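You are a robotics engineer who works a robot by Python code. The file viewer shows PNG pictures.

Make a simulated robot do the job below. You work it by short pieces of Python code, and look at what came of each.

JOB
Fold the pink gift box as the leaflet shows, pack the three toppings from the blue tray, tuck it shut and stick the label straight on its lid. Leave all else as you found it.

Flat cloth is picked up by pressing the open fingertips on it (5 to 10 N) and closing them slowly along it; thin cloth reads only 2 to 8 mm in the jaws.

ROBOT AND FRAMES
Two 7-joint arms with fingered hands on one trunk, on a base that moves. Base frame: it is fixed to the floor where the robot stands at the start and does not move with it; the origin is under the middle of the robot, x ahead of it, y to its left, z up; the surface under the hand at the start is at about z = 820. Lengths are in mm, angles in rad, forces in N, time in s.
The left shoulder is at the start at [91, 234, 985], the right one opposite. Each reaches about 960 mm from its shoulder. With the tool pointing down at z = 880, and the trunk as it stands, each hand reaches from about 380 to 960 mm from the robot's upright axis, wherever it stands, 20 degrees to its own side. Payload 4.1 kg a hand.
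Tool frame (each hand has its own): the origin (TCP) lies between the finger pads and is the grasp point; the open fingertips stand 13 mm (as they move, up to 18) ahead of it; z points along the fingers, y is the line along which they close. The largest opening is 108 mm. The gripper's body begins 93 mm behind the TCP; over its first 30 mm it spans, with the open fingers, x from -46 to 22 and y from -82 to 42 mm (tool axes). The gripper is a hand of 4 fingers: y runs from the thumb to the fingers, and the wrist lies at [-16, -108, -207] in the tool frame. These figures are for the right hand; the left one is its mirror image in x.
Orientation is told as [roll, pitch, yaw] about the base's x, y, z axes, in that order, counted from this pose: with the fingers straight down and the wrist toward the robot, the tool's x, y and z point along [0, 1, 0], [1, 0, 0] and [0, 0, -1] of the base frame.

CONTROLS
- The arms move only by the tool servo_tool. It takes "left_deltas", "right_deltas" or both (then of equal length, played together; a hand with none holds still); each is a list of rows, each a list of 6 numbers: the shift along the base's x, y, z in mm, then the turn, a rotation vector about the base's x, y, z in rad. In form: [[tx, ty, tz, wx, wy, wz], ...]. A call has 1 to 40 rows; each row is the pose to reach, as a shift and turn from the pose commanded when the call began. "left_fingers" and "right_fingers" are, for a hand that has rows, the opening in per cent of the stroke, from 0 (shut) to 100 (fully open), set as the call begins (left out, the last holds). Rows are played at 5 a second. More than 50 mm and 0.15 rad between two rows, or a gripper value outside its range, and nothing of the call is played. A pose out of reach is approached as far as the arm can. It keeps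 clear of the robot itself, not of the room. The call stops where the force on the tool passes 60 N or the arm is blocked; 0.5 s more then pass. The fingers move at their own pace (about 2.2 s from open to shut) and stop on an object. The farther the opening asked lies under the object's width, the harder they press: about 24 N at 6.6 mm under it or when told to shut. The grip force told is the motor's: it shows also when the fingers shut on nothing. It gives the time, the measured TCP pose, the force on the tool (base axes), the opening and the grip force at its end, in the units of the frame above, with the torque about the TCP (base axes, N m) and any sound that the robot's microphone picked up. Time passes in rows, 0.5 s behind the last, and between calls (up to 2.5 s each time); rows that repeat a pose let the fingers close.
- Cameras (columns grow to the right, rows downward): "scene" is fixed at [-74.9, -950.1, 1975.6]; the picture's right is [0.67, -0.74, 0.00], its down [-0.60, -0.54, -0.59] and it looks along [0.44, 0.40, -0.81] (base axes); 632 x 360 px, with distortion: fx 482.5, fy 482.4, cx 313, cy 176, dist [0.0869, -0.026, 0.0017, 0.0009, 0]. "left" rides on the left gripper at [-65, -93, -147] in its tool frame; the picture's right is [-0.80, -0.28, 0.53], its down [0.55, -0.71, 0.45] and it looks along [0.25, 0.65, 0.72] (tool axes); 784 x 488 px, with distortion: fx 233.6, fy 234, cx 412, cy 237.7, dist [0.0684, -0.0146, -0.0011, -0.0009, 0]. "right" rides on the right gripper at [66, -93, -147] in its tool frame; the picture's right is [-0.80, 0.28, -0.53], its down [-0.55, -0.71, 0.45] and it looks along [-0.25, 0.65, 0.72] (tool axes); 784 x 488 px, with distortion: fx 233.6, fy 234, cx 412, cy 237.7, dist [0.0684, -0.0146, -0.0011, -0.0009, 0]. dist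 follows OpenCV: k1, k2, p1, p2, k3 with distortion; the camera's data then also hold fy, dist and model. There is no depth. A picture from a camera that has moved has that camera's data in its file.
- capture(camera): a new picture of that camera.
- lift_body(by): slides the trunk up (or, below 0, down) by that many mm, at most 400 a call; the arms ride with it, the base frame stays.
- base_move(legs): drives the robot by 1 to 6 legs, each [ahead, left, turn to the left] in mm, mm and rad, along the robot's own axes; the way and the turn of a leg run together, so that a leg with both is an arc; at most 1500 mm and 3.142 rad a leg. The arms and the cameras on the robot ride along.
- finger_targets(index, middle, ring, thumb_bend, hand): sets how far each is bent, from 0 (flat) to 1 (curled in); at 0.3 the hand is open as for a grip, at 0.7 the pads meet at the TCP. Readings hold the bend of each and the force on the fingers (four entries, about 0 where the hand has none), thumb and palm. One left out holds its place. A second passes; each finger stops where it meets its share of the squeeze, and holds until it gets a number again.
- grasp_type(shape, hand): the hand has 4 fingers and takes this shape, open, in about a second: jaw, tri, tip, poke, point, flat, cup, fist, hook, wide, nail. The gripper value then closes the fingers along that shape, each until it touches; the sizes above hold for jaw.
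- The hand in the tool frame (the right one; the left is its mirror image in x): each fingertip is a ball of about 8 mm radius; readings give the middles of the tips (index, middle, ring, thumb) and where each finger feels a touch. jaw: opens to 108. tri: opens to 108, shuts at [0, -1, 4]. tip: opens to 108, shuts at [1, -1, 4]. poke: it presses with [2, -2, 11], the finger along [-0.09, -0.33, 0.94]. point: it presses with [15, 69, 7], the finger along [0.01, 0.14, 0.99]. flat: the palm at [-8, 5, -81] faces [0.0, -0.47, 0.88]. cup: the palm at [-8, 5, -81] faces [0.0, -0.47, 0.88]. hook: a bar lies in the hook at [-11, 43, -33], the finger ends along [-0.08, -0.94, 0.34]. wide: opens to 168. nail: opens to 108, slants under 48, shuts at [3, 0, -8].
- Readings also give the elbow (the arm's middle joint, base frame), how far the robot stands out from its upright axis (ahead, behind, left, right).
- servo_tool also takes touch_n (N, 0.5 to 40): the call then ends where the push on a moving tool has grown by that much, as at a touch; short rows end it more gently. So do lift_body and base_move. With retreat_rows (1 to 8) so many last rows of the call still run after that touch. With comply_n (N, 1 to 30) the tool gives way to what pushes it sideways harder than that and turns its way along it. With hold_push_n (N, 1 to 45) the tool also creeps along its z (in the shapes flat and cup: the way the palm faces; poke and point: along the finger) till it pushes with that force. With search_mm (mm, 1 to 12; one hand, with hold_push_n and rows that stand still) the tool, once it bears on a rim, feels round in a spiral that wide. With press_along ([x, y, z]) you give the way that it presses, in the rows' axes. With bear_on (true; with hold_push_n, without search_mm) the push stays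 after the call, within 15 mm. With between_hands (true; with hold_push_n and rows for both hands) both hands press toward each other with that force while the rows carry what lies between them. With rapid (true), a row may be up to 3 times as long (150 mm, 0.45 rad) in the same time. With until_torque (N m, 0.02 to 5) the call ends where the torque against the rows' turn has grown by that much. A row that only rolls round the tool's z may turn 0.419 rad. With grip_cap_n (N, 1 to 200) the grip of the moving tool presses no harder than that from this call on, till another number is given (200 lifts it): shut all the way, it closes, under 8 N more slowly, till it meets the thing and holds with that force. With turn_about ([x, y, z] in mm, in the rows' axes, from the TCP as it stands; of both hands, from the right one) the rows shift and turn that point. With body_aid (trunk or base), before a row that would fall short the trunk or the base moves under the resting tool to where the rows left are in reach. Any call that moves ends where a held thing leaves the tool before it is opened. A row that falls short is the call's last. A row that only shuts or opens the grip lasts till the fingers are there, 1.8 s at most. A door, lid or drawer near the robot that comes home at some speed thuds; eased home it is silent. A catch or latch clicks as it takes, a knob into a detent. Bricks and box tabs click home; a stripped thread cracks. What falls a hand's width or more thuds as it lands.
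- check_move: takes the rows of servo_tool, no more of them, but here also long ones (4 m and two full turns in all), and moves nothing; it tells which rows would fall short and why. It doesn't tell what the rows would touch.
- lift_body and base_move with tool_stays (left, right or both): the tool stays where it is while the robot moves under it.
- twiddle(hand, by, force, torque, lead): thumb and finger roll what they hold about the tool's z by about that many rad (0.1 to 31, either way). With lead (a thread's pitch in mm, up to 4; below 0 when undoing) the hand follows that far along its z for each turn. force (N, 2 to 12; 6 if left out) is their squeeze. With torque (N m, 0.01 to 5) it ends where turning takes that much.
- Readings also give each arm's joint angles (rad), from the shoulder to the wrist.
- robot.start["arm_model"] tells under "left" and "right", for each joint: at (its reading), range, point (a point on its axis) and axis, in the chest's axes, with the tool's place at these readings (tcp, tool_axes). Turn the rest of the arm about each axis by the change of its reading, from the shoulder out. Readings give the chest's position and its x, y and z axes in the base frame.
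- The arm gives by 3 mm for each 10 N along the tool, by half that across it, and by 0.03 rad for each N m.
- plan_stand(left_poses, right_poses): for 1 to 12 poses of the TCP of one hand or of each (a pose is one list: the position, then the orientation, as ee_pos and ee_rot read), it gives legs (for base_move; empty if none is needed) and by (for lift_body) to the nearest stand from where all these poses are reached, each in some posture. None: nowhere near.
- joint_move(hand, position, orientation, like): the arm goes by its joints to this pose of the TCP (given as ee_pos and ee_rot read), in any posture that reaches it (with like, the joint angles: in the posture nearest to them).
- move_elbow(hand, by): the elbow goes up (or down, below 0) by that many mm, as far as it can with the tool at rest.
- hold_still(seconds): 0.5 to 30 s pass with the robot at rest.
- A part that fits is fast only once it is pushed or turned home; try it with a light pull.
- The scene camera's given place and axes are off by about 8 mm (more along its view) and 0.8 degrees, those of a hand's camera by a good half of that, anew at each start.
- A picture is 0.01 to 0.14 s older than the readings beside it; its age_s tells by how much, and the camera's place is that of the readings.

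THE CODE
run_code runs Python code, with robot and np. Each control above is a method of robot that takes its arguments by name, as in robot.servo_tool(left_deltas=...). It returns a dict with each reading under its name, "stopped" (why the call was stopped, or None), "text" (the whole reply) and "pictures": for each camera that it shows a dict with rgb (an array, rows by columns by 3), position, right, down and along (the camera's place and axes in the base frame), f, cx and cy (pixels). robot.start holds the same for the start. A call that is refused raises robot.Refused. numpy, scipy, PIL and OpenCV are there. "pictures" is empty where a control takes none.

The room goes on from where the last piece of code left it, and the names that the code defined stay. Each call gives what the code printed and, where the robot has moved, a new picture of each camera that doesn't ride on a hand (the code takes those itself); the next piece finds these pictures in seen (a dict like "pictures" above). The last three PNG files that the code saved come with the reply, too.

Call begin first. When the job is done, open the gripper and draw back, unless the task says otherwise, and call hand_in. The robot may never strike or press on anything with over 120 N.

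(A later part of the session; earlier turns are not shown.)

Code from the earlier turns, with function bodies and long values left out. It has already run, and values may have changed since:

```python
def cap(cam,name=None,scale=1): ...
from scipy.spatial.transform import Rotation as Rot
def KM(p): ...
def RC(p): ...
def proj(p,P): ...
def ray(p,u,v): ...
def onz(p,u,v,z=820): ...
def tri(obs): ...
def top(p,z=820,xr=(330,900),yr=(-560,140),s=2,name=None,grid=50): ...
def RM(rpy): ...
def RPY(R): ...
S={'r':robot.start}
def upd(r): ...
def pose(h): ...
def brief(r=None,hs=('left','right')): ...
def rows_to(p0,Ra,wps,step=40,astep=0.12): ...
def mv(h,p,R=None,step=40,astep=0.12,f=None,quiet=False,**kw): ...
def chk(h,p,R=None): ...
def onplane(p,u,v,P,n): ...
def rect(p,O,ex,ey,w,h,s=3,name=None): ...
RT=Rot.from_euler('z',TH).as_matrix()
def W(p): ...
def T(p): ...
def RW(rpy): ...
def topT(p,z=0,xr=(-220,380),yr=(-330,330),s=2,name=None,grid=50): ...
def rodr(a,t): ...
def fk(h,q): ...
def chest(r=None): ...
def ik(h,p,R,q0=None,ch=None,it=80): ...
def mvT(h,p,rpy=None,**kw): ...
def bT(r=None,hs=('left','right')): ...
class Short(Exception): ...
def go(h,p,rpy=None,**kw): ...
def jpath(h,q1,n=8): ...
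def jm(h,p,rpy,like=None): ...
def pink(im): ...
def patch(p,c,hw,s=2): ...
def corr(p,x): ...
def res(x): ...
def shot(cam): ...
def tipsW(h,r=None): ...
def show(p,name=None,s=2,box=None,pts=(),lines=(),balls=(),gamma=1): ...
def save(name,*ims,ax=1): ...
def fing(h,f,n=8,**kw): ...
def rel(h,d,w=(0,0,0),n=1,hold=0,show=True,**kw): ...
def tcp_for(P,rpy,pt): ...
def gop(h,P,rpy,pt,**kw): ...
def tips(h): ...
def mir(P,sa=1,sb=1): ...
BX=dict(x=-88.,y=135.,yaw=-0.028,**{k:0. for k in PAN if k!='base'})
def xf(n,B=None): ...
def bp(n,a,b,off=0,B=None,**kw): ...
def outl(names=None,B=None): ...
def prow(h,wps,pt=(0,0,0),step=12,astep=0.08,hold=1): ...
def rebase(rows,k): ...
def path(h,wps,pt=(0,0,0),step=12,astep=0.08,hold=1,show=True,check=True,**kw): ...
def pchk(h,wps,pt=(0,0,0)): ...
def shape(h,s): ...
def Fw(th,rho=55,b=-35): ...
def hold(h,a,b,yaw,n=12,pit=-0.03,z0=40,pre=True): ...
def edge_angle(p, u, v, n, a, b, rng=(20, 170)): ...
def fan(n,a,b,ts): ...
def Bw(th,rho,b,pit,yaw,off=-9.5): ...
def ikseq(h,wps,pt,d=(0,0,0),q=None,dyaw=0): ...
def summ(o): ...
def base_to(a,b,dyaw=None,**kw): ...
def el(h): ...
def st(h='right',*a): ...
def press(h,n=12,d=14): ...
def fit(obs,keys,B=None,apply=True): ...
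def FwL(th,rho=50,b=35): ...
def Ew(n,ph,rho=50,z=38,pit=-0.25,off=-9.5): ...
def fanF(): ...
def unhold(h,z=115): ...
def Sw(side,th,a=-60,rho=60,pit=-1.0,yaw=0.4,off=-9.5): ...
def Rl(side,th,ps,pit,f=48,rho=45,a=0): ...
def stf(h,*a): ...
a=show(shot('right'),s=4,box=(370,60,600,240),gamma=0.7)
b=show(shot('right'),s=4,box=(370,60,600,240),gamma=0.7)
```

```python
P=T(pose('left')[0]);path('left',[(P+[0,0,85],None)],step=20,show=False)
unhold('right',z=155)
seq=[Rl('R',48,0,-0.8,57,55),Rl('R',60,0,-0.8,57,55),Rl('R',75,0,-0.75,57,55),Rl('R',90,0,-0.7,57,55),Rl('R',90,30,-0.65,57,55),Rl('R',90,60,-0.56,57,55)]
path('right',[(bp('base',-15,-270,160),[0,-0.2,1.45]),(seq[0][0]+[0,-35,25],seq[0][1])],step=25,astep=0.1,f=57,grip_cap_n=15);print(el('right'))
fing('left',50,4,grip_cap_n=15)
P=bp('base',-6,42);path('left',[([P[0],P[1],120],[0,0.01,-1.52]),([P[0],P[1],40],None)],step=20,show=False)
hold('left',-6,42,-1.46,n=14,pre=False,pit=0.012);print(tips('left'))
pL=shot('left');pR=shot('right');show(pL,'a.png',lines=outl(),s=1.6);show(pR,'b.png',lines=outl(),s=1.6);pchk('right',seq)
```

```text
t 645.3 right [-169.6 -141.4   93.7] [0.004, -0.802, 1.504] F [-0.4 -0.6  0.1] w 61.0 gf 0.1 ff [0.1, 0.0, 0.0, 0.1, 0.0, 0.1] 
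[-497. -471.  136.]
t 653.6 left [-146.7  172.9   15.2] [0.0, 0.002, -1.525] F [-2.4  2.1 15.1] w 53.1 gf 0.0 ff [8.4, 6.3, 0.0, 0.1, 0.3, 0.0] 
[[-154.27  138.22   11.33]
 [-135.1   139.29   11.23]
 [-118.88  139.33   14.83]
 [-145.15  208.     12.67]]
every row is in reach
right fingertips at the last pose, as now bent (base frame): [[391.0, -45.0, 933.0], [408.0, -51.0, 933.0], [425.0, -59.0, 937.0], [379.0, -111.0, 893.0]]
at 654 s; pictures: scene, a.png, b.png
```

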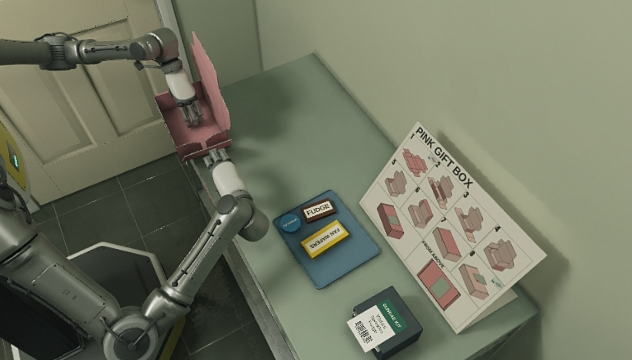

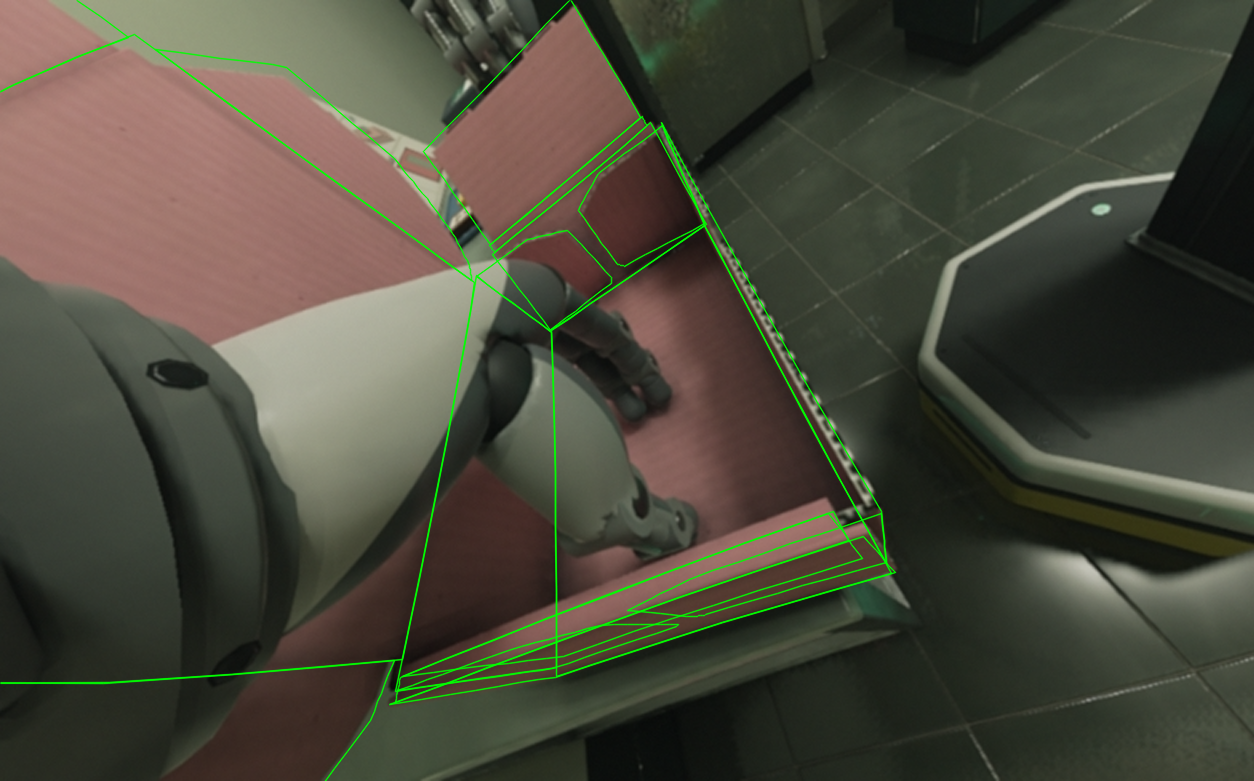

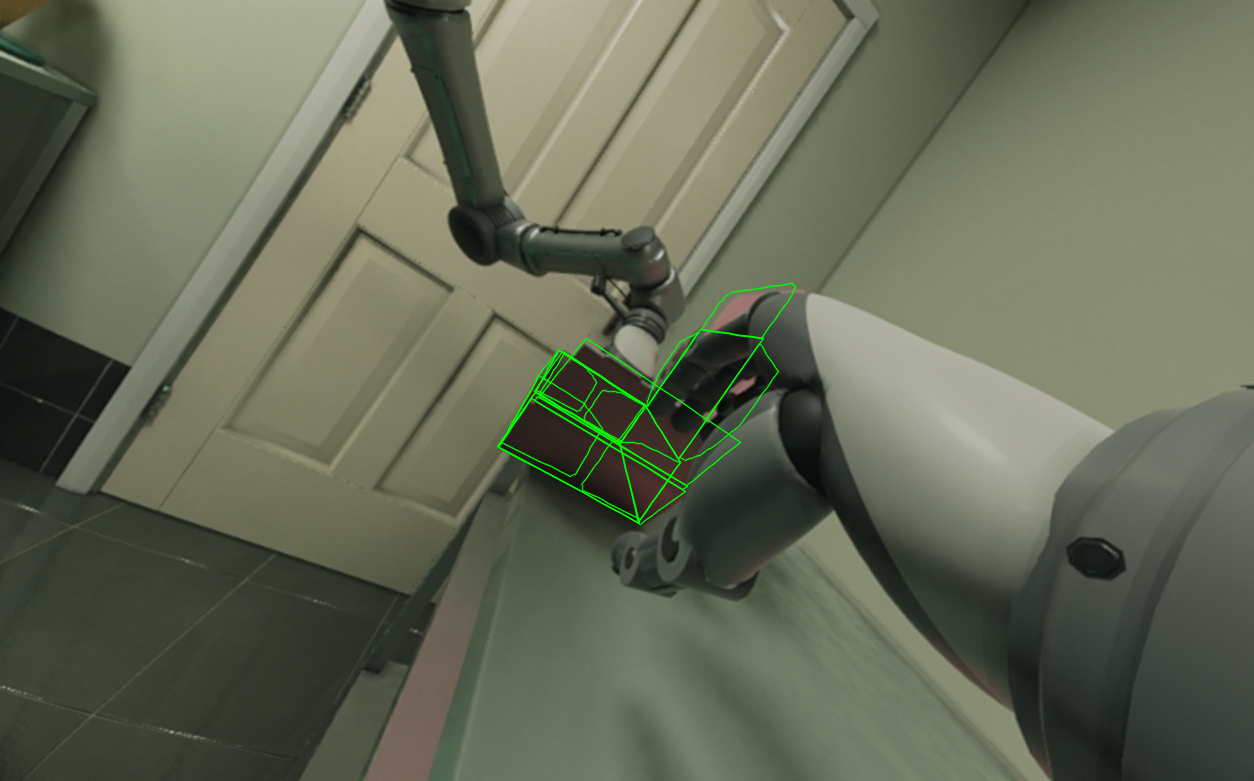

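```python
def Rl2(side,ps,zt,rho=55,bt=124.5):
    s=1 if side=='L' else -1
    B=dict(BX,x=0,y=0,yaw=0,**{'o'+side:90,'s'+side:ps/2,'i'+side:ps/2})
    P=bp('i'+side,0,s*(192+rho),-9.5,B);db=bt-abs(P[1]);dz=P[2]-zt
    sep=np.hypot(db,dz);f=(sep-17)/1.05;pit=-np.arctan2(dz,db)
    return Rl(side,90,ps,pit,f,rho),float(f)
path('right',[seq[0]],step=10,show=False);stf('right')
for w in seq[1:]:
    path('right',[w],step=6,show=False,hold=1,check=False);stf('right')
a=show(shot('left'),s=2.4,box=(180,0,580,280))
path('right',[Rl('R',90,75,-0.5,57,55)],step=6,show=False,hold=1,check=False);stf('right')
fl=57
for ps,zt in [(90,54),(105,50),(120,44),(135,36),(150,29)]:
    w,f=Rl2('R',ps,zt);kw={}
    if abs(f-fl)>3: kw=dict(f=f);fl=f
    path('right',[w],step=5,astep=0.05,show=False,hold=1,check=False,**kw);stf('right',ps,round(f))
b=show(shot('left'),s=2.4,box=(180,0,580,280));save('b.png',a,b);bT()
```

```text
[[-158.0, -79.0, 92.0], [-167.0, -133.0, 38.0]] w 61.0 [0.1, 0.0, 0.1, 0.1, 0.0, 0.1] [-0.9  0.9  0.3] []
[[-155.0, -58.0, 113.0], [-164.0, -112.0, 59.0]] w 61.0 [0.1, 0.2, 0.1, 0.0, 0.0, 0.1] [-0.4  0.3  0.6] []
[[-155.0, -26.0, 124.0], [-164.0, -82.0, 72.0]] w 60.8 [0.1, 0.3, 0.1, 0.0, 0.0, 0.1] [ 1.4 -0.2 -0.8] []
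[[-153.0, 8.0, 134.0], [-162.0, -51.0, 85.0]] w 61.4 [0.0, 0.7, 0.1, 0.0, 0.0, 0.1] [-0.3 -0.7  0.5] []
[[-149.0, 37.0, 131.0], [-159.0, -25.0, 85.0]] w 61.0 [1.9, 0.0, 0.0, 0.0, 0.0, 0.1] [-0.7 -1.9  0.3] []
[[-147.0, 63.0, 112.0], [-157.0, -2.0, 72.0]] w 61.1 [0.1, 1.7, 0.1, 0.1, 0.1, 0.1] [-0.5 -1.7  1.4] []
[[-143.0, 73.0, 102.0], [-153.0, 5.0, 65.0]] w 61.7 [0.0, 1.8, 0.1, 0.0, 0.3, 0.0] [-0.4 -1.5  1.9] []
90 56 [[-151.0, 76.0, 86.0], [-161.0, 4.0, 54.0]] w 63.3 [0.1, 1.7, 0.0, 0.0, 1.0, 0.1] [-0.2 -0.8  2.1] []
105 53 [[-145.0, 77.0, 72.0], [-157.0, 7.0, 53.0]] w 56.6 [0.3, 1.0, 0.0, 0.0, 4.1, 0.1] [-3.8 -3.8  2.2] []
120 49 [[-148.0, 77.0, 58.0], [-158.0, 10.0, 46.0]] w 51.7 [0.7, 0.5, 0.0, 0.1, 3.3, 0.0] [-0.2 -3.4  3.6] []
135 42 [[-147.0, 65.0, 41.0], [-160.0, 9.0, 38.0]] w 44.0 [2.1, 0.3, 0.2, 0.1, 5.1, 0.0] [ 0.4 -2.5  4.7] []
150 32 [[-149.0, 53.0, 34.0], [-161.0, 11.0, 34.0]] w 32.6 [2.4, 0.0, 0.1, 0.0, 9.6, 0.0] [-0.4 -6.9  7.3] []
t 670.9 left [-146.   171.5   16.8] [0.006, 0.002, -1.525] F [ 1.2 -0.2 13. ] w 53.9 gf 0.1 ff [3.4, 9.8, 0.0, 0.1, 0.1, 0.0] 
t 670.9 right [-160.8   31.5   36.1] [0.003, -0.039, 1.506] F [-0.4 -6.9  7.3] w 32.6 gf 5.6 ff [2.4, 0.0, 0.1, 0.0, 9.6, 0.0]
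at 671 s; pictures: scene, b.png
```

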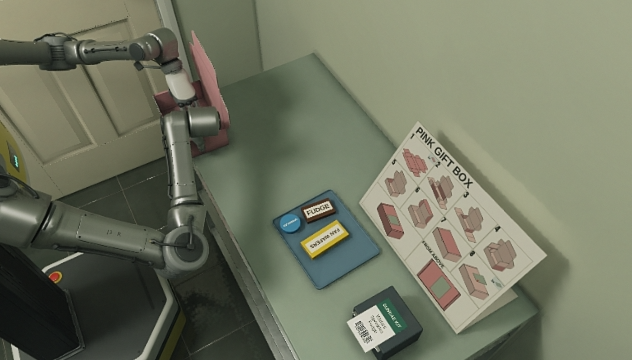

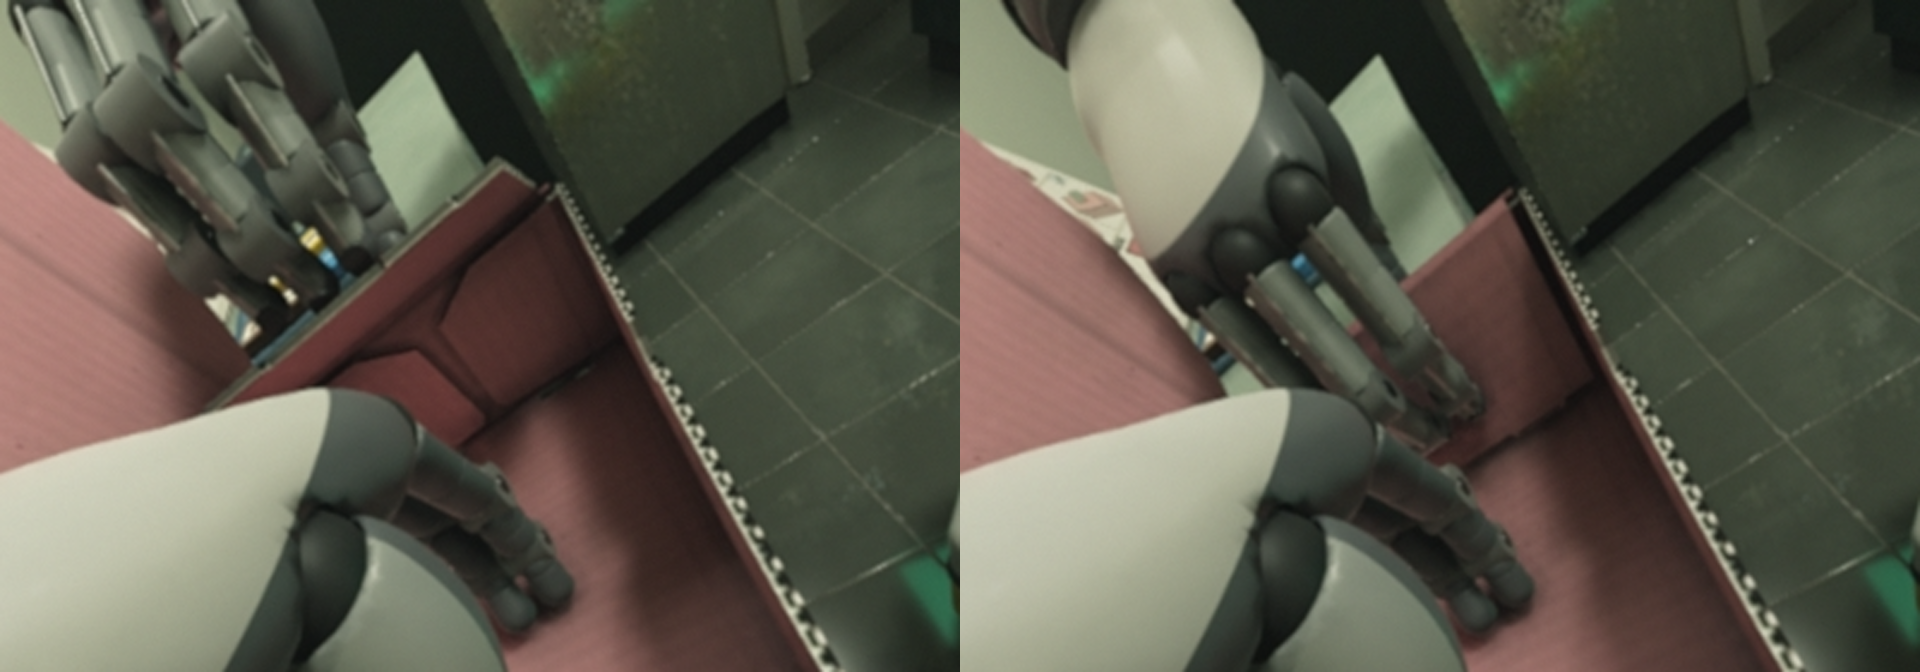

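```python
rel('right',[0,-6,-1],w=[0,0,0],n=2,hold=2,show=False,f=23);stf('right')
rel('right',[0,-3,2],n=1,hold=3,show=False,f=14);stf('right')
def squeeze(h,n=8,fz0=-1.0):
    for k in range(n):
        F=np.array(S['r'][h+'_contact_force'])@RT
        dz=float(np.clip((F[2]-fz0)*0.4,-2,3));db=float(np.clip(F[1]*0.2,-2,2))
        rel(h,[0,db,dz],n=1,hold=5,show=False,f=0,grip_cap_n=24);stf(h,k,round(dz,1))
        if S['r'][h+'_grip_width']<10.6:break
squeeze('right')
b=show(shot('left'),s=4,box=(300,40,560,240),gamma=0.7);save('b.png',b);bT()
```

```text
[[-148.0, 47.0, 32.0], [-162.0, 11.0, 30.0]] w 26.0 [6.0, 1.8, 0.5, 0.0, 10.3, 0.0] [ 0.1 -2.6  4. ] []
[[-149.0, 43.0, 32.0], [-161.0, 8.0, 33.0]] w 23.7 [8.1, 3.2, 1.3, 0.0, 9.7, 0.0] [1.8 2.8 0.5] []
0 0.6 [[-149.0, 40.0, 32.0], [-160.0, 9.0, 32.0]] w 20.9 [10.3, 3.9, 1.7, 0.0, 18.4, 0.0] [ 1.9 -2.2 -0.4] []
1 0.2 [[-149.0, 39.0, 32.0], [-160.0, 9.0, 32.0]] w 19.7 [9.7, 3.6, 1.5, 0.0, 16.9, 0.0] [-0.7 -1.8 -0.6] []
2 0.2 [[-148.0, 40.0, 33.0], [-159.0, 11.0, 32.0]] w 18.6 [9.5, 3.6, 1.3, 0.0, 17.1, 0.1] [ 0.9 -2.9  0.5] []
3 0.6 [[-147.0, 38.0, 33.0], [-159.0, 13.0, 32.0]] w 16.4 [8.6, 3.7, 0.7, 0.0, 15.0, 0.1] [-0.8 -2.  -1.1] []
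4 -0.0 [[-150.0, 36.0, 34.0], [-161.0, 15.0, 33.0]] w 9.2 [10.0, 5.5, 1.8, 0.0, 17.6, 0.0] [ 0.4  0.5 -0.1] []
t 683.0 left [-146.4  173.7   15.7] [0.0, 0.001, -1.522] F [-0.8 -0.9 13.4] w 54.0 gf 0.0 ff [7.7, 5.1, 0.0, 0.1, 0.0, 0.0] 
t 683.0 right [-159.1   25.3   35.5] [0.002, -0.046, 1.508] F [ 0.4  0.5 -0.1] w 9.2 gf 23.7 ff [10.0, 5.5, 1.8, 0.0, 17.6, 0.0]
at 683 s; pictures: scene, b.png
```

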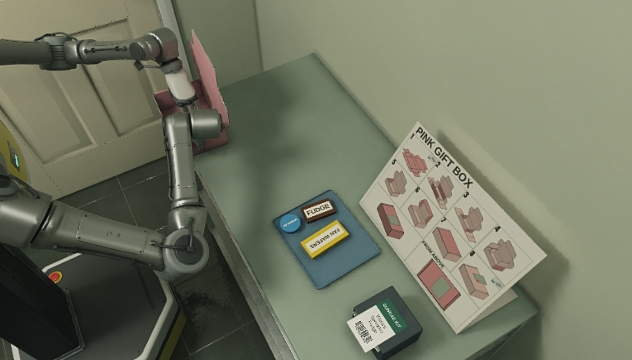

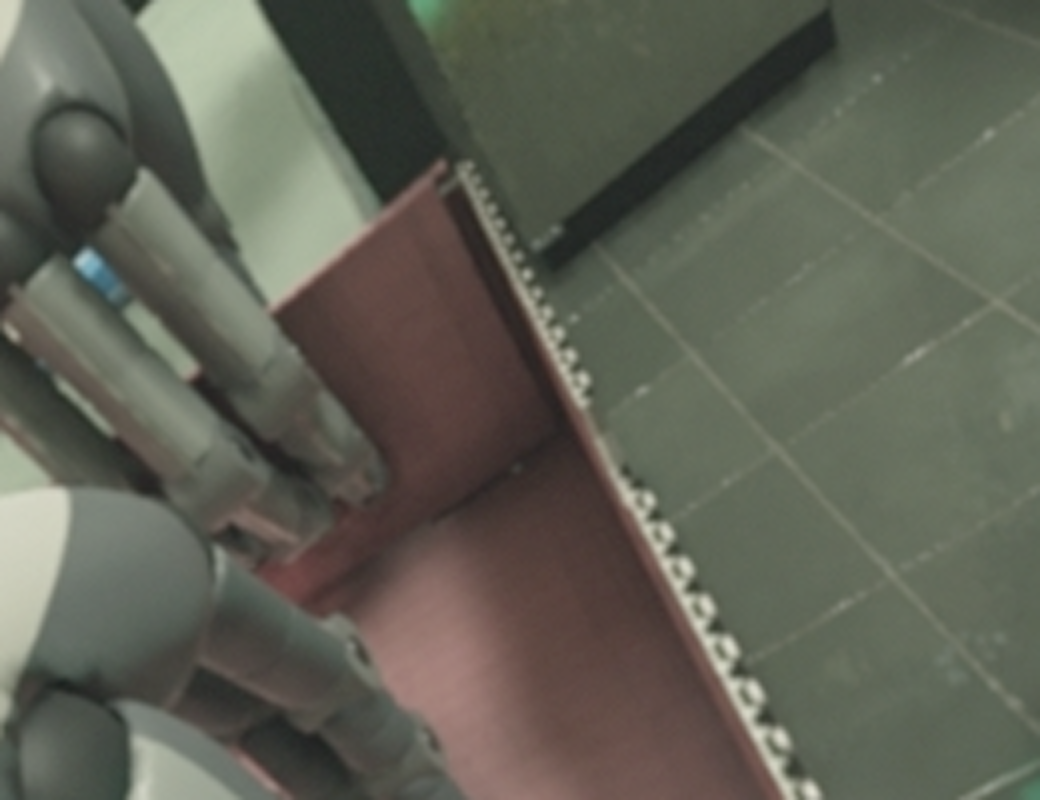

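```python
for k in range(3):
    rel('right',[0,0,-1.7],n=1,hold=3,show=False);stf('right',k)
r=fing('right',22,6);stf('right')
r=fing('right',40,6);stf('right')
b=show(shot('left'),s=4,box=(300,40,560,240),gamma=0.7);save('b.png',b);bT()
```

```text
0 [[-150.0, 35.0, 34.0], [-161.0, 16.0, 34.0]] w 8.8 [11.0, 6.3, 2.9, 0.0, 18.6, 0.1] [-0.3  0.9 -0.7] []
1 [[-150.0, 36.0, 34.0], [-161.0, 16.0, 33.0]] w 8.8 [11.4, 6.6, 3.3, 0.0, 18.7, 0.0] [1.9 2.7 2.7] []
2 [[-150.0, 35.0, 33.0], [-160.0, 15.0, 32.0]] w 8.8 [11.4, 6.7, 2.9, 0.0, 19.4, 0.1] [-0.6  1.7  7.4] []
[[-149.0, 43.0, 32.0], [-159.0, 5.0, 31.0]] w 24.3 [0.0, 0.0, 0.0, 0.1, 0.0, 0.0] [ 0.2 -0.   0.6] ['heard: click, click, click, click']
[[-148.0, 55.0, 32.0], [-159.0, -4.0, 31.0]] w 42.1 [0.1, 0.1, 0.1, 0.0, 0.1, 0.1] [ 0.2 -0.7 -0.4] []
t 693.3 left [-146.6  173.7   15.4] [0.0, 0.0, -1.525] F [-2.1 -0.1 13.4] w 54.7 gf 0.0 ff [7.7, 6.0, 0.0, 0.0, 0.0, 0.0] 
t 693.3 right [-158.9   25.2   35. ] [0.002, -0.044, 1.509] F [ 0.2 -0.7 -0.4] w 42.1 gf 0.1 ff [0.1, 0.1, 0.1, 0.0, 0.1, 0.1]
at 693 s; pictures: scene, b.png
```

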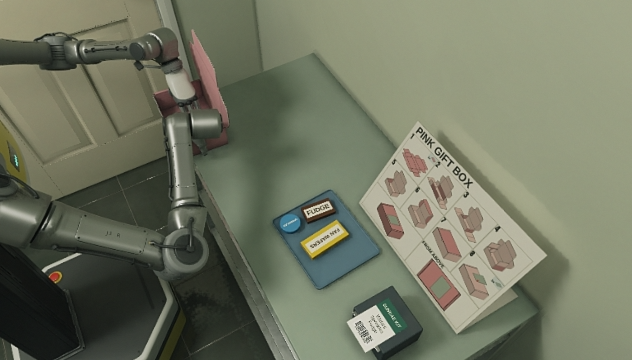

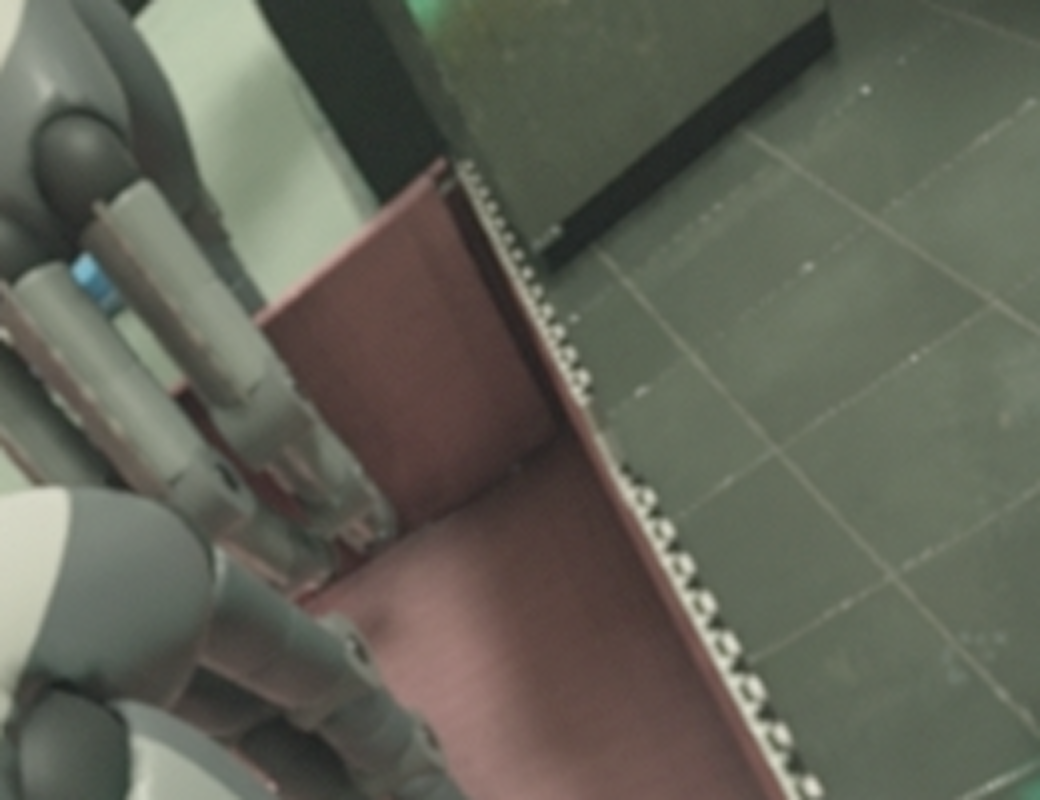

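```python
BX.update(oR=90,sR=90,iR=90,eFR=90,eBR=90,F=86)
unhold('left');path('left',[([-230,300,150],[0,-0.03,-1.2])],step=30,show=False)
rel('right',[0,-2,12],w=[0,0,0],n=2,show=False)
r=fing('right',0,8,grip_cap_n=10);stf('right')
P=T(pose('right')[0]);c0=np.array([BX['x'],BX['y'],0]);c1=np.array([-40,10,0.]);dy=-BX['yaw']
P1=c1+Rot.from_euler('z',dy).as_matrix()@(P-c0);R1=Rot.from_euler('z',dy).as_matrix()@RT.T@pose('right')[1]
path('right',[(P1,R1)],step=10);stf('right')
r=fing('right',40,6)
path('right',[(P1+[0,0,75],None),(P1+[-40,-120,110],[0,0,1.0])],step=25)
BX.update(x=-40,y=10,yaw=0)
path('left',[([-130,230,150],[0,0,-1.0])],step=30,show=False)
pL=shot('left');pR=shot('right');show(pL,'a.png',lines=outl(),s=2);show(pR,'b.png',lines=outl(),s=2);
```

```text
[[-147.0, 29.0, 38.0], [-159.0, 8.0, 37.0]] w 7.1 [5.1, 2.3, 0.6, 0.0, 8.4, 0.1] [-0.9 -0.1 -0.1] []
t 706.4 right [ -49.4 -100.1   42.3] [0.002, -0.047, 1.568] F [ 0.   0.3 -0.2] w 7.2 gf 9.7 ff [4.8, 2.1, 0.9, 0.0, 7.8, 0.0] 
[[-38.0, -92.0, 39.0], [-49.0, -114.0, 38.0]] w 7.2 [4.8, 2.1, 0.9, 0.0, 7.8, 0.0] [ 0.   0.3 -0.2] []
t 711.8 right [ -86.3 -221.6  151. ] [0.0, 0.001, 1.006] F [-0.6  0.3  0.4] w 43.9 gf 0.0 ff [0.1, 0.1, 0.0, 0.0, 0.0, 0.0]
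at 714 s; pictures: scene, a.png, b.png
```

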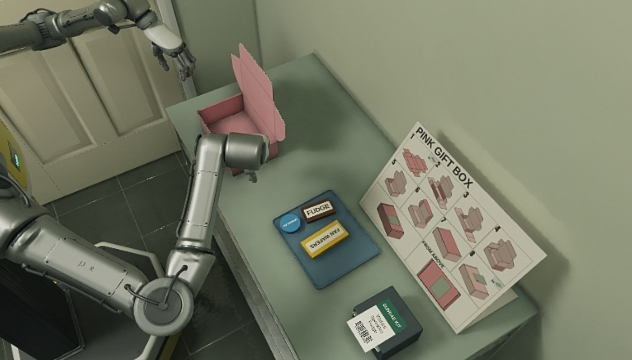

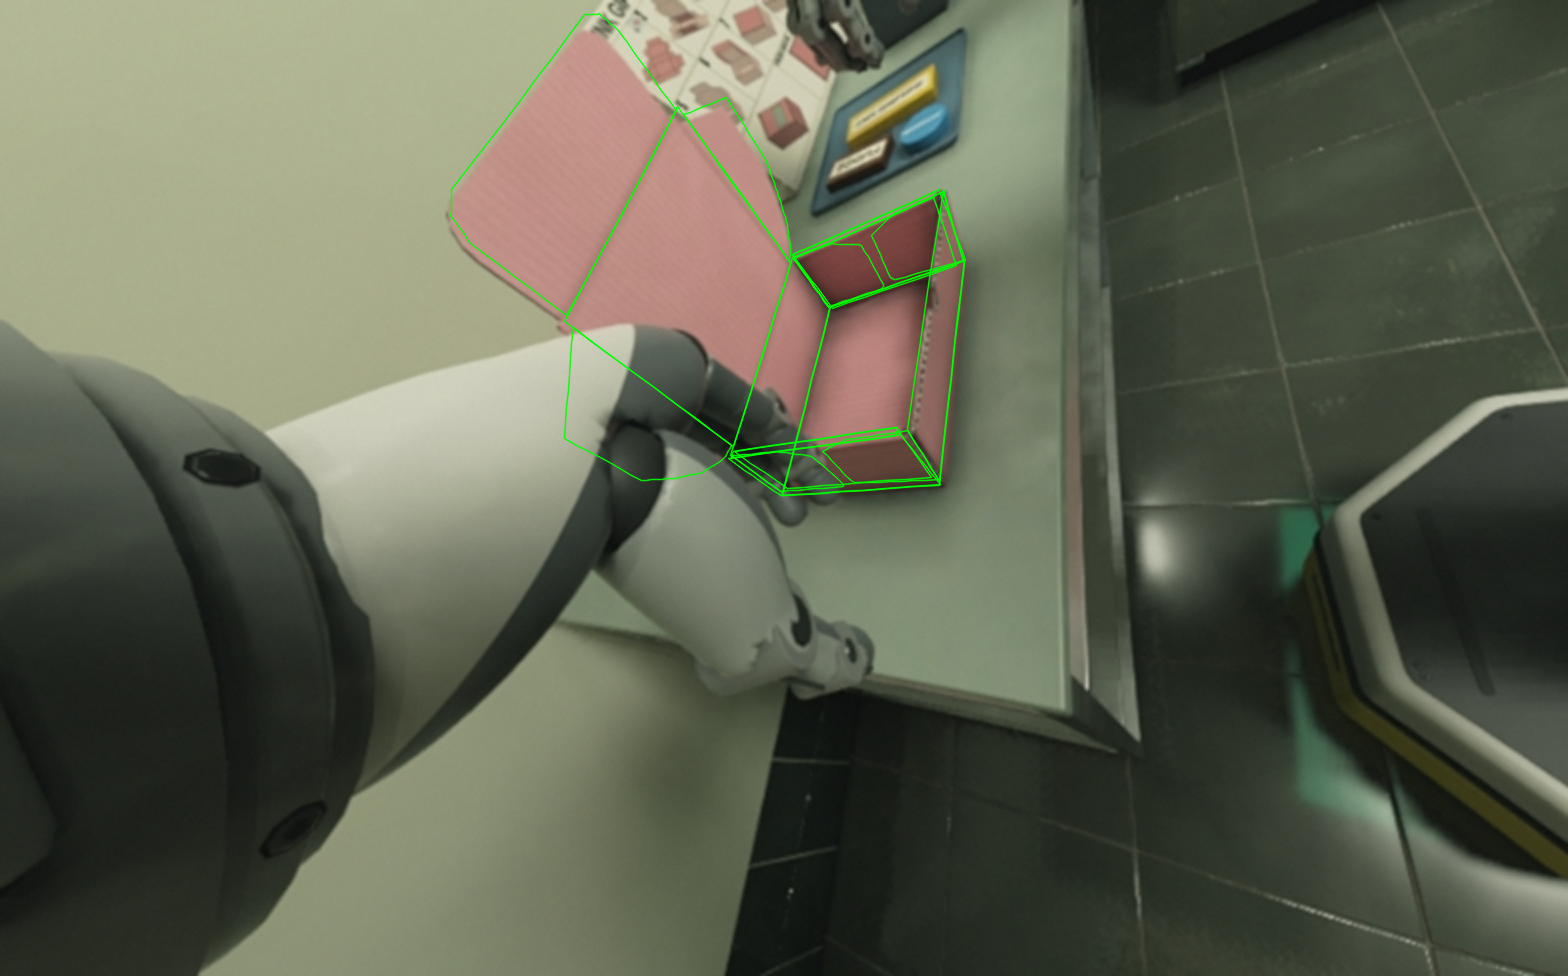

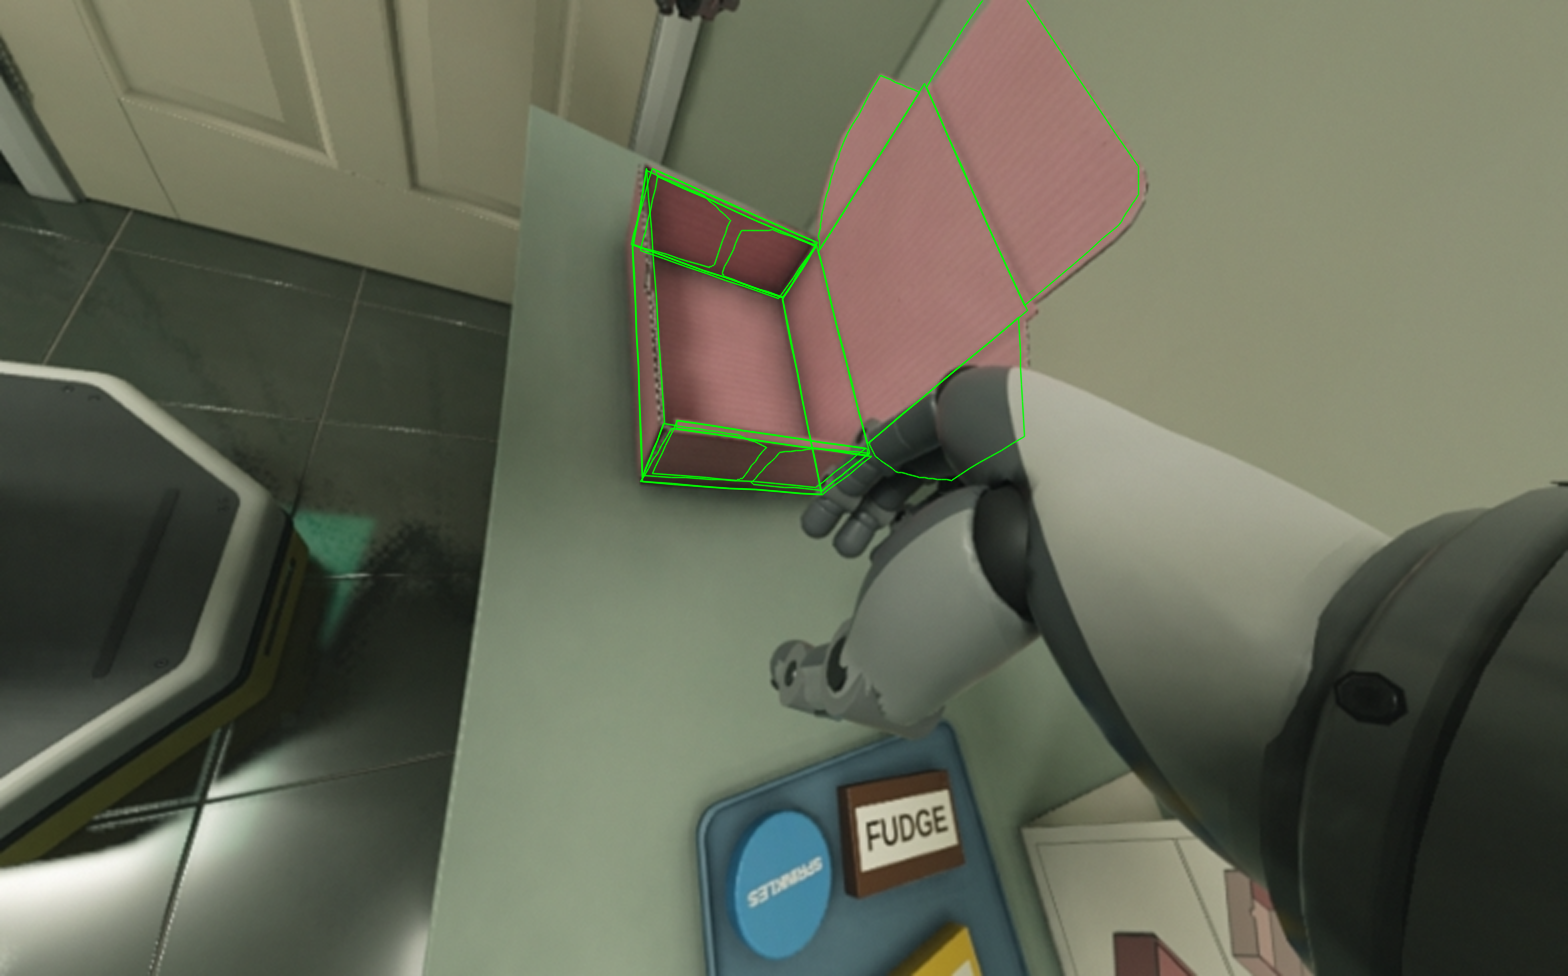

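```python
base_to(-640,-110,None)
path('right',[([-30,-440,150],[0,0.1,0.0])],step=25,astep=0.1,f=100);upd(robot.hold_still(seconds=0.5));v1=shot('right');print(el('right'),S['r']['right_joint angles'])
path('right',[([40,-520,120],[0,0.1,-0.1])],step=25,astep=0.1);upd(robot.hold_still(seconds=0.5));v2=shot('right')
show(v1,'a.png',s=3,box=(130,130,580,488));show(v2,'b.png',s=3,box=(0,130,520,488));
```

```text
t 716.0 left [-73.1 102.1 151.5] [0.004, 0.002, -1.0] F [-0.3  0.1 -0.6] w 53.7 gf 0.1 ff [0.1, 0.0, 0.1, 0.1, 0.1, 0.0] 
t 716.0 right [ -27.2 -350.7  152. ] [0.0, 0.0, 1.009] F [-0.5 -0.3 -0.7] w 43.9 gf 0.1 ff [0.0, 0.0, 0.0, 0.0, 0.1, 0.0] 
base [-636.99 -112.31] 0.006000000000000005
t 719.1 right [ -30.8 -437.8  149.4] [0.002, 0.098, -0.003] F [-0.   0.7 -0.7] w 105.9 gf 0.2 ff [0.0, 0.0, 0.1, 0.0, 0.0, 0.1] 
[-376. -662.  269.] [0.578, 1.075, -0.532, 2.149, 0.838, -1.494, 0.93]
t 721.3 right [  40.2 -521.5  121.2] [0.001, 0.106, -0.098] F [ 0.7 -0.9 -0.3] w 105.9 gf 0.1 ff [0.0, 0.0, 0.0, 0.1, 0.1, 0.1]
at 722 s; pictures: scene, a.png, b.png
```

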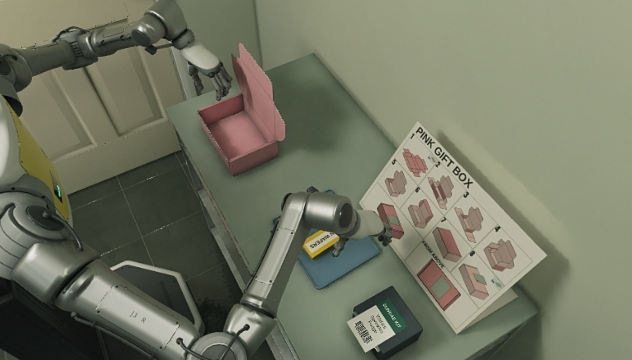

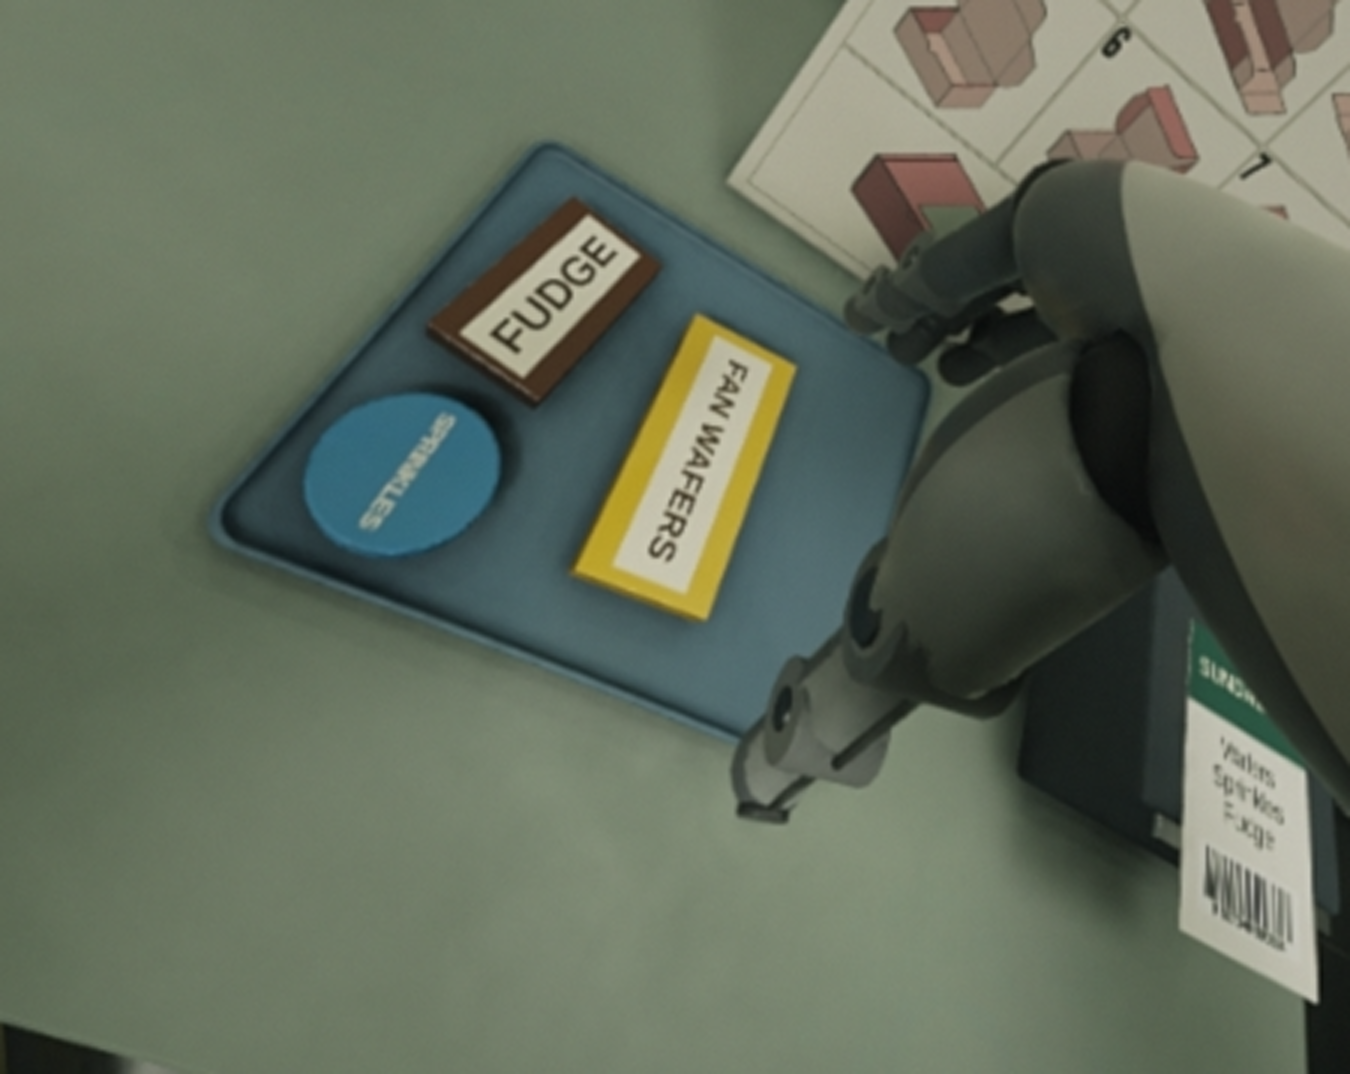

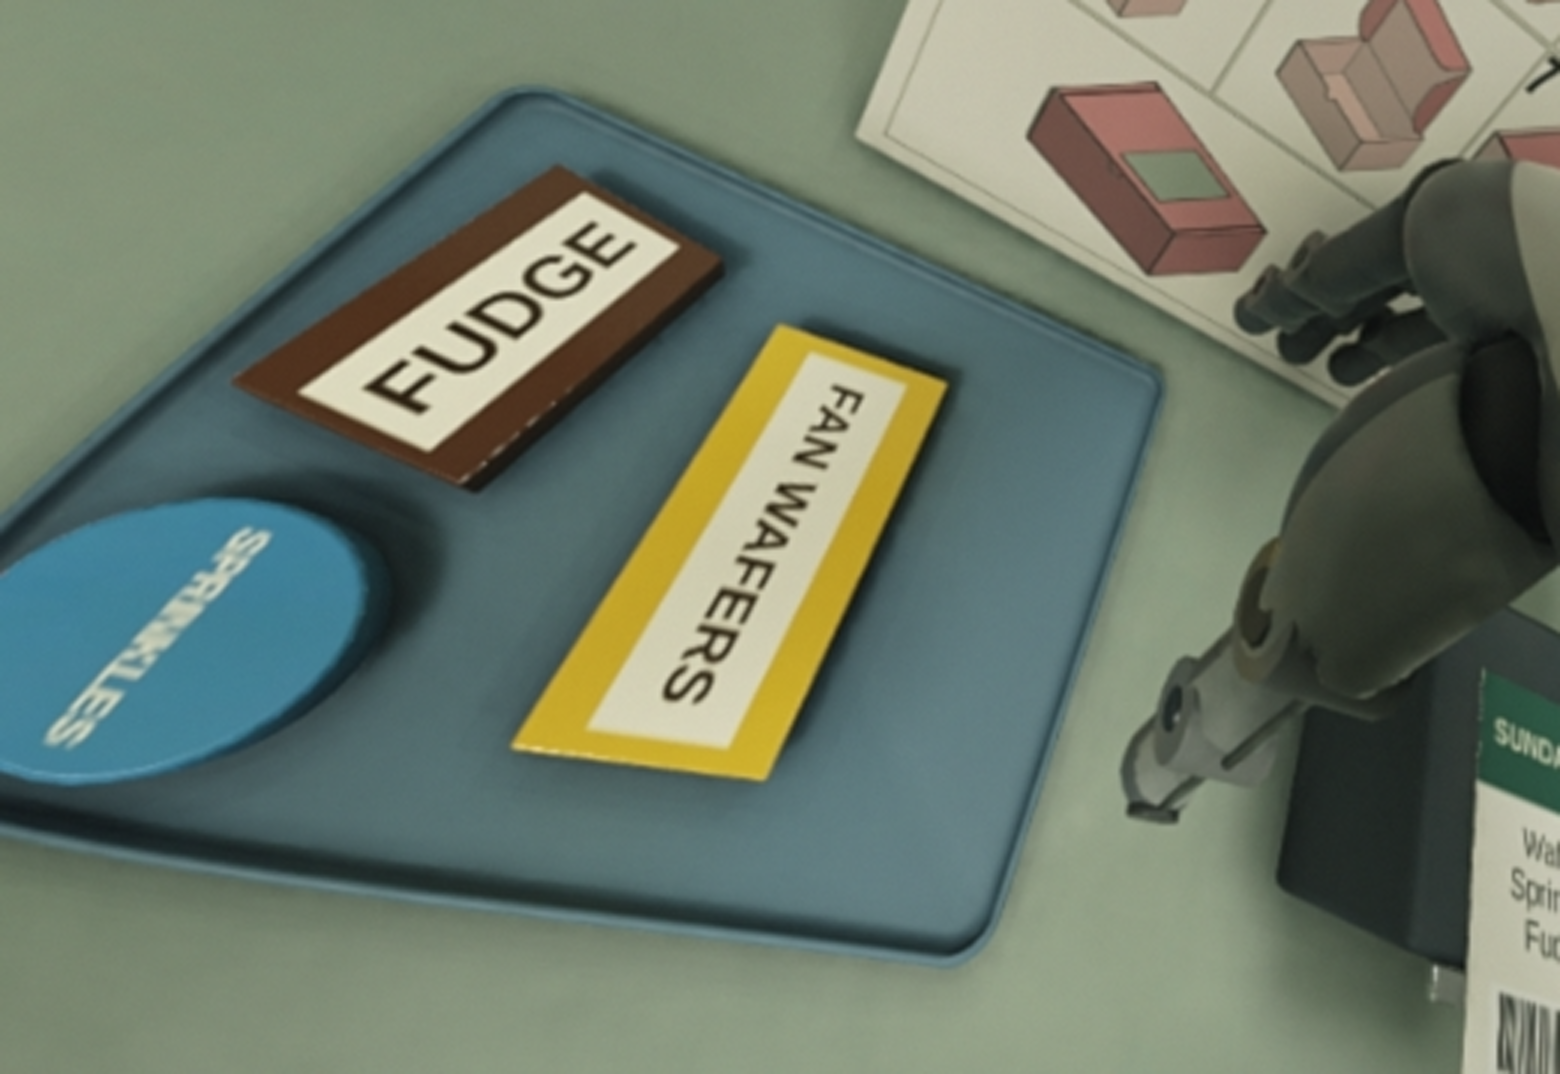

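```python
def px(u,v,s,box): return (u+0.5)/s-0.5+box[0],(v+0.5)/s-0.5+box[1]
b1=(130,130);b2=(0,130)
def t2(a,b):
    X,e=tri([(v1,*px(*a,3,b1)),(v2,*px(*b,3,b2))]);return T(X),round(e[0],1)
FU=[t2((576,198),(559,165)),t2((662,263),(722,257)),t2((535,398),(468,484)),t2((428,326),(233,381))]
WA=[t2((698,314),(780,324)),t2((797,366),(947,381)),t2((706,618),(768,779)),t2((573,571),(512,747))]
for n,Q in(('fudge',FU),('wafer',WA)):
    print(n,Q);Q=np.array([q[0] for q in Q]);d=(Q[0]+Q[1]-Q[2]-Q[3])/2;print(Q.mean(0),'L',np.linalg.norm(d),'W',np.linalg.norm((Q[0]+Q[3]-Q[1]-Q[2])/2),'ang',np.arctan2(d[1],d[0]))
print('spr',t2((446,420),(252,537)),t2((370,523),(68,740)),'tray',t2((545,143),(527,88)),t2((928,385),(1163,380)))
save('a.png',topT(v1,z=25,xr=(-110,130),yr=(-550,-270),s=3,grid=20),topT(pR,z=25,xr=(-110,130),yr=(-550,-270),s=3,grid=20))
```

```text
fudge [(array([  81.69, -322.41,   21.06]), np.float64(0.6)), (array([  78.39, -368.87,   18.55]), np.float64(0.2)), (array([  -4.34, -358.79,   13.44]), np.float64(0.7)), (array([  -0.6 , -312.12,   18.97]), np.float64(0.7))]
[  38.79 -340.55   18.  ] L 83.21496417407747 W 46.867536788576565 ang -0.12278137493510637
wafer [(array([  64.64, -394.77,   20.9 ]), np.float64(0.2)), (array([  70.26, -448.31,   20.66]), np.float64(0.4)), (array([ -48.32, -460.02,   19.11]), np.float64(0.4)), (array([ -54.01, -405.56,   18.02]), np.float64(0.1))]
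[   8.14 -427.16   19.67] L 119.16662283308756 W 54.302125825131604 ang 0.09455184763550942
spr (array([ -28.45, -338.37,   20.99]), np.float64(0.3)) (array([ -68.41, -341.  ,   21.95]), np.float64(0.4)) tray (array([ 106.35, -294.58,    7.65]), np.float64(0.5)) (array([ 122.2 , -531.15,   -3.09]), np.float64(0.9))
at 722 s; pictures: a.png
```

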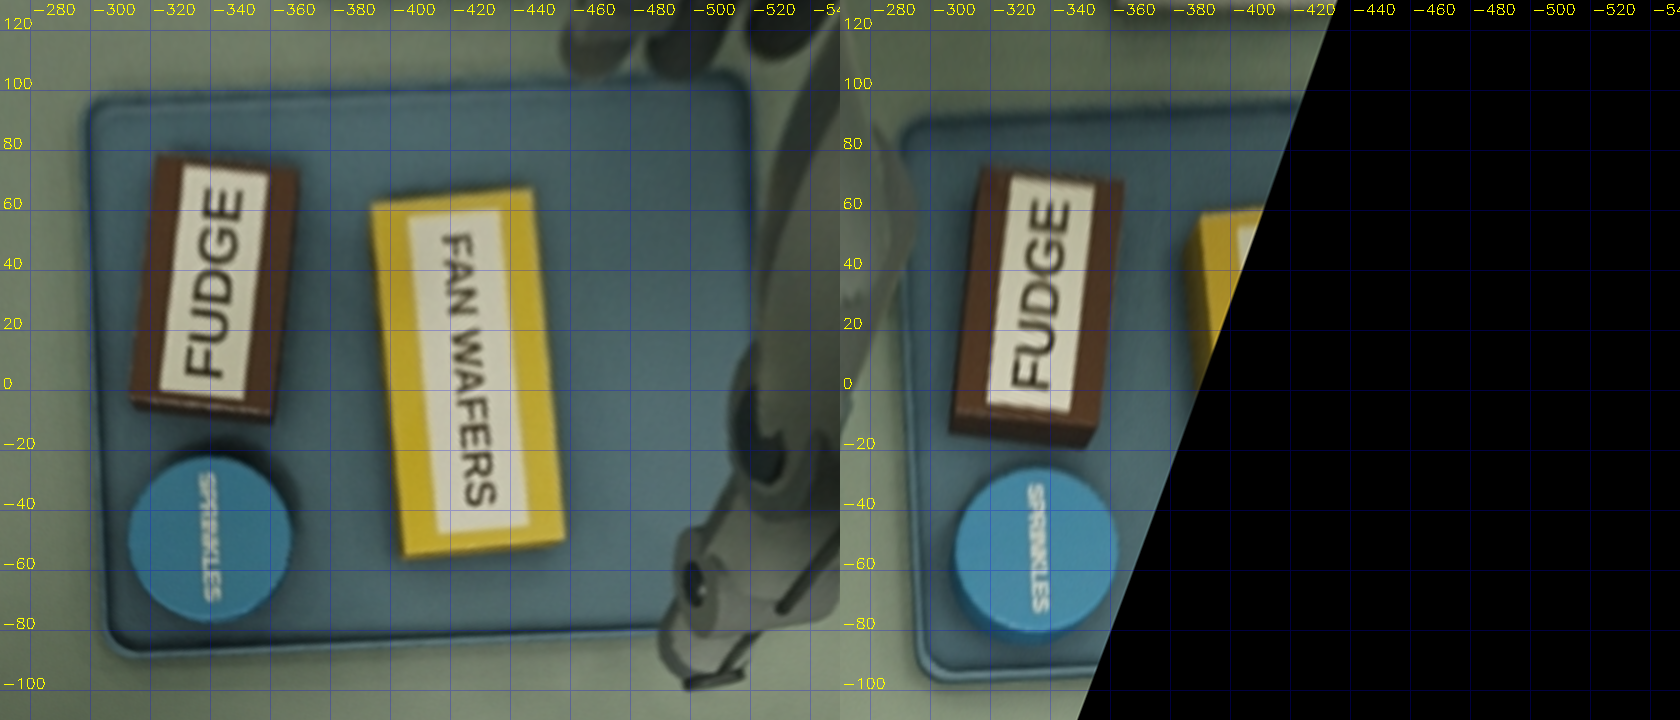

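```python
path('left',[([-150,260,150],[0,0,-1.0])],step=30,show=False)
path('right',[([20,-420,130],[0,0,0.6]),([40,-343.5,100],[0,0,1.45])],step=25,astep=0.1,show=False)
shape('right','tri');r=fing('right',55,7,grip_cap_n=8);print(r['right_fingertips'],r['right_grip_width'],el('right'))
path('right',[([40,-343.5,38],[0,0.0,1.45])],step=15);print(tips('right'))
p=shot('right');FUq=[list(W([*q[0][:2],19.5])) for q in FU]
show(p,'a.png',s=5,box=(300,180,520,400),balls=tipsW('right'),lines=[FUq+FUq[:1]],gamma=0.8);
```

```text
[[8.4, 37.0, 3.6], [-10.0, 37.2, 4.4], [-26.8, -7.4, -60.4], [-4.0, -38.6, 3.6]] 59.8 [-280. -587.  271.]
t 734.6 right [  40.2 -343.    36.6] [0.001, -0.001, 1.45] F [0.3 0.2 0.5] w 60.2 gf 0.1 ff [0.0, 0.1, 0.0, 0.1, 0.0, 0.1] 
[[  36.29 -305.21   33.05]
 [  54.58 -307.23   32.23]
 [  65.94 -353.6    96.97]
 [  39.49 -381.75   32.96]]
at 735 s; pictures: scene, a.png
```

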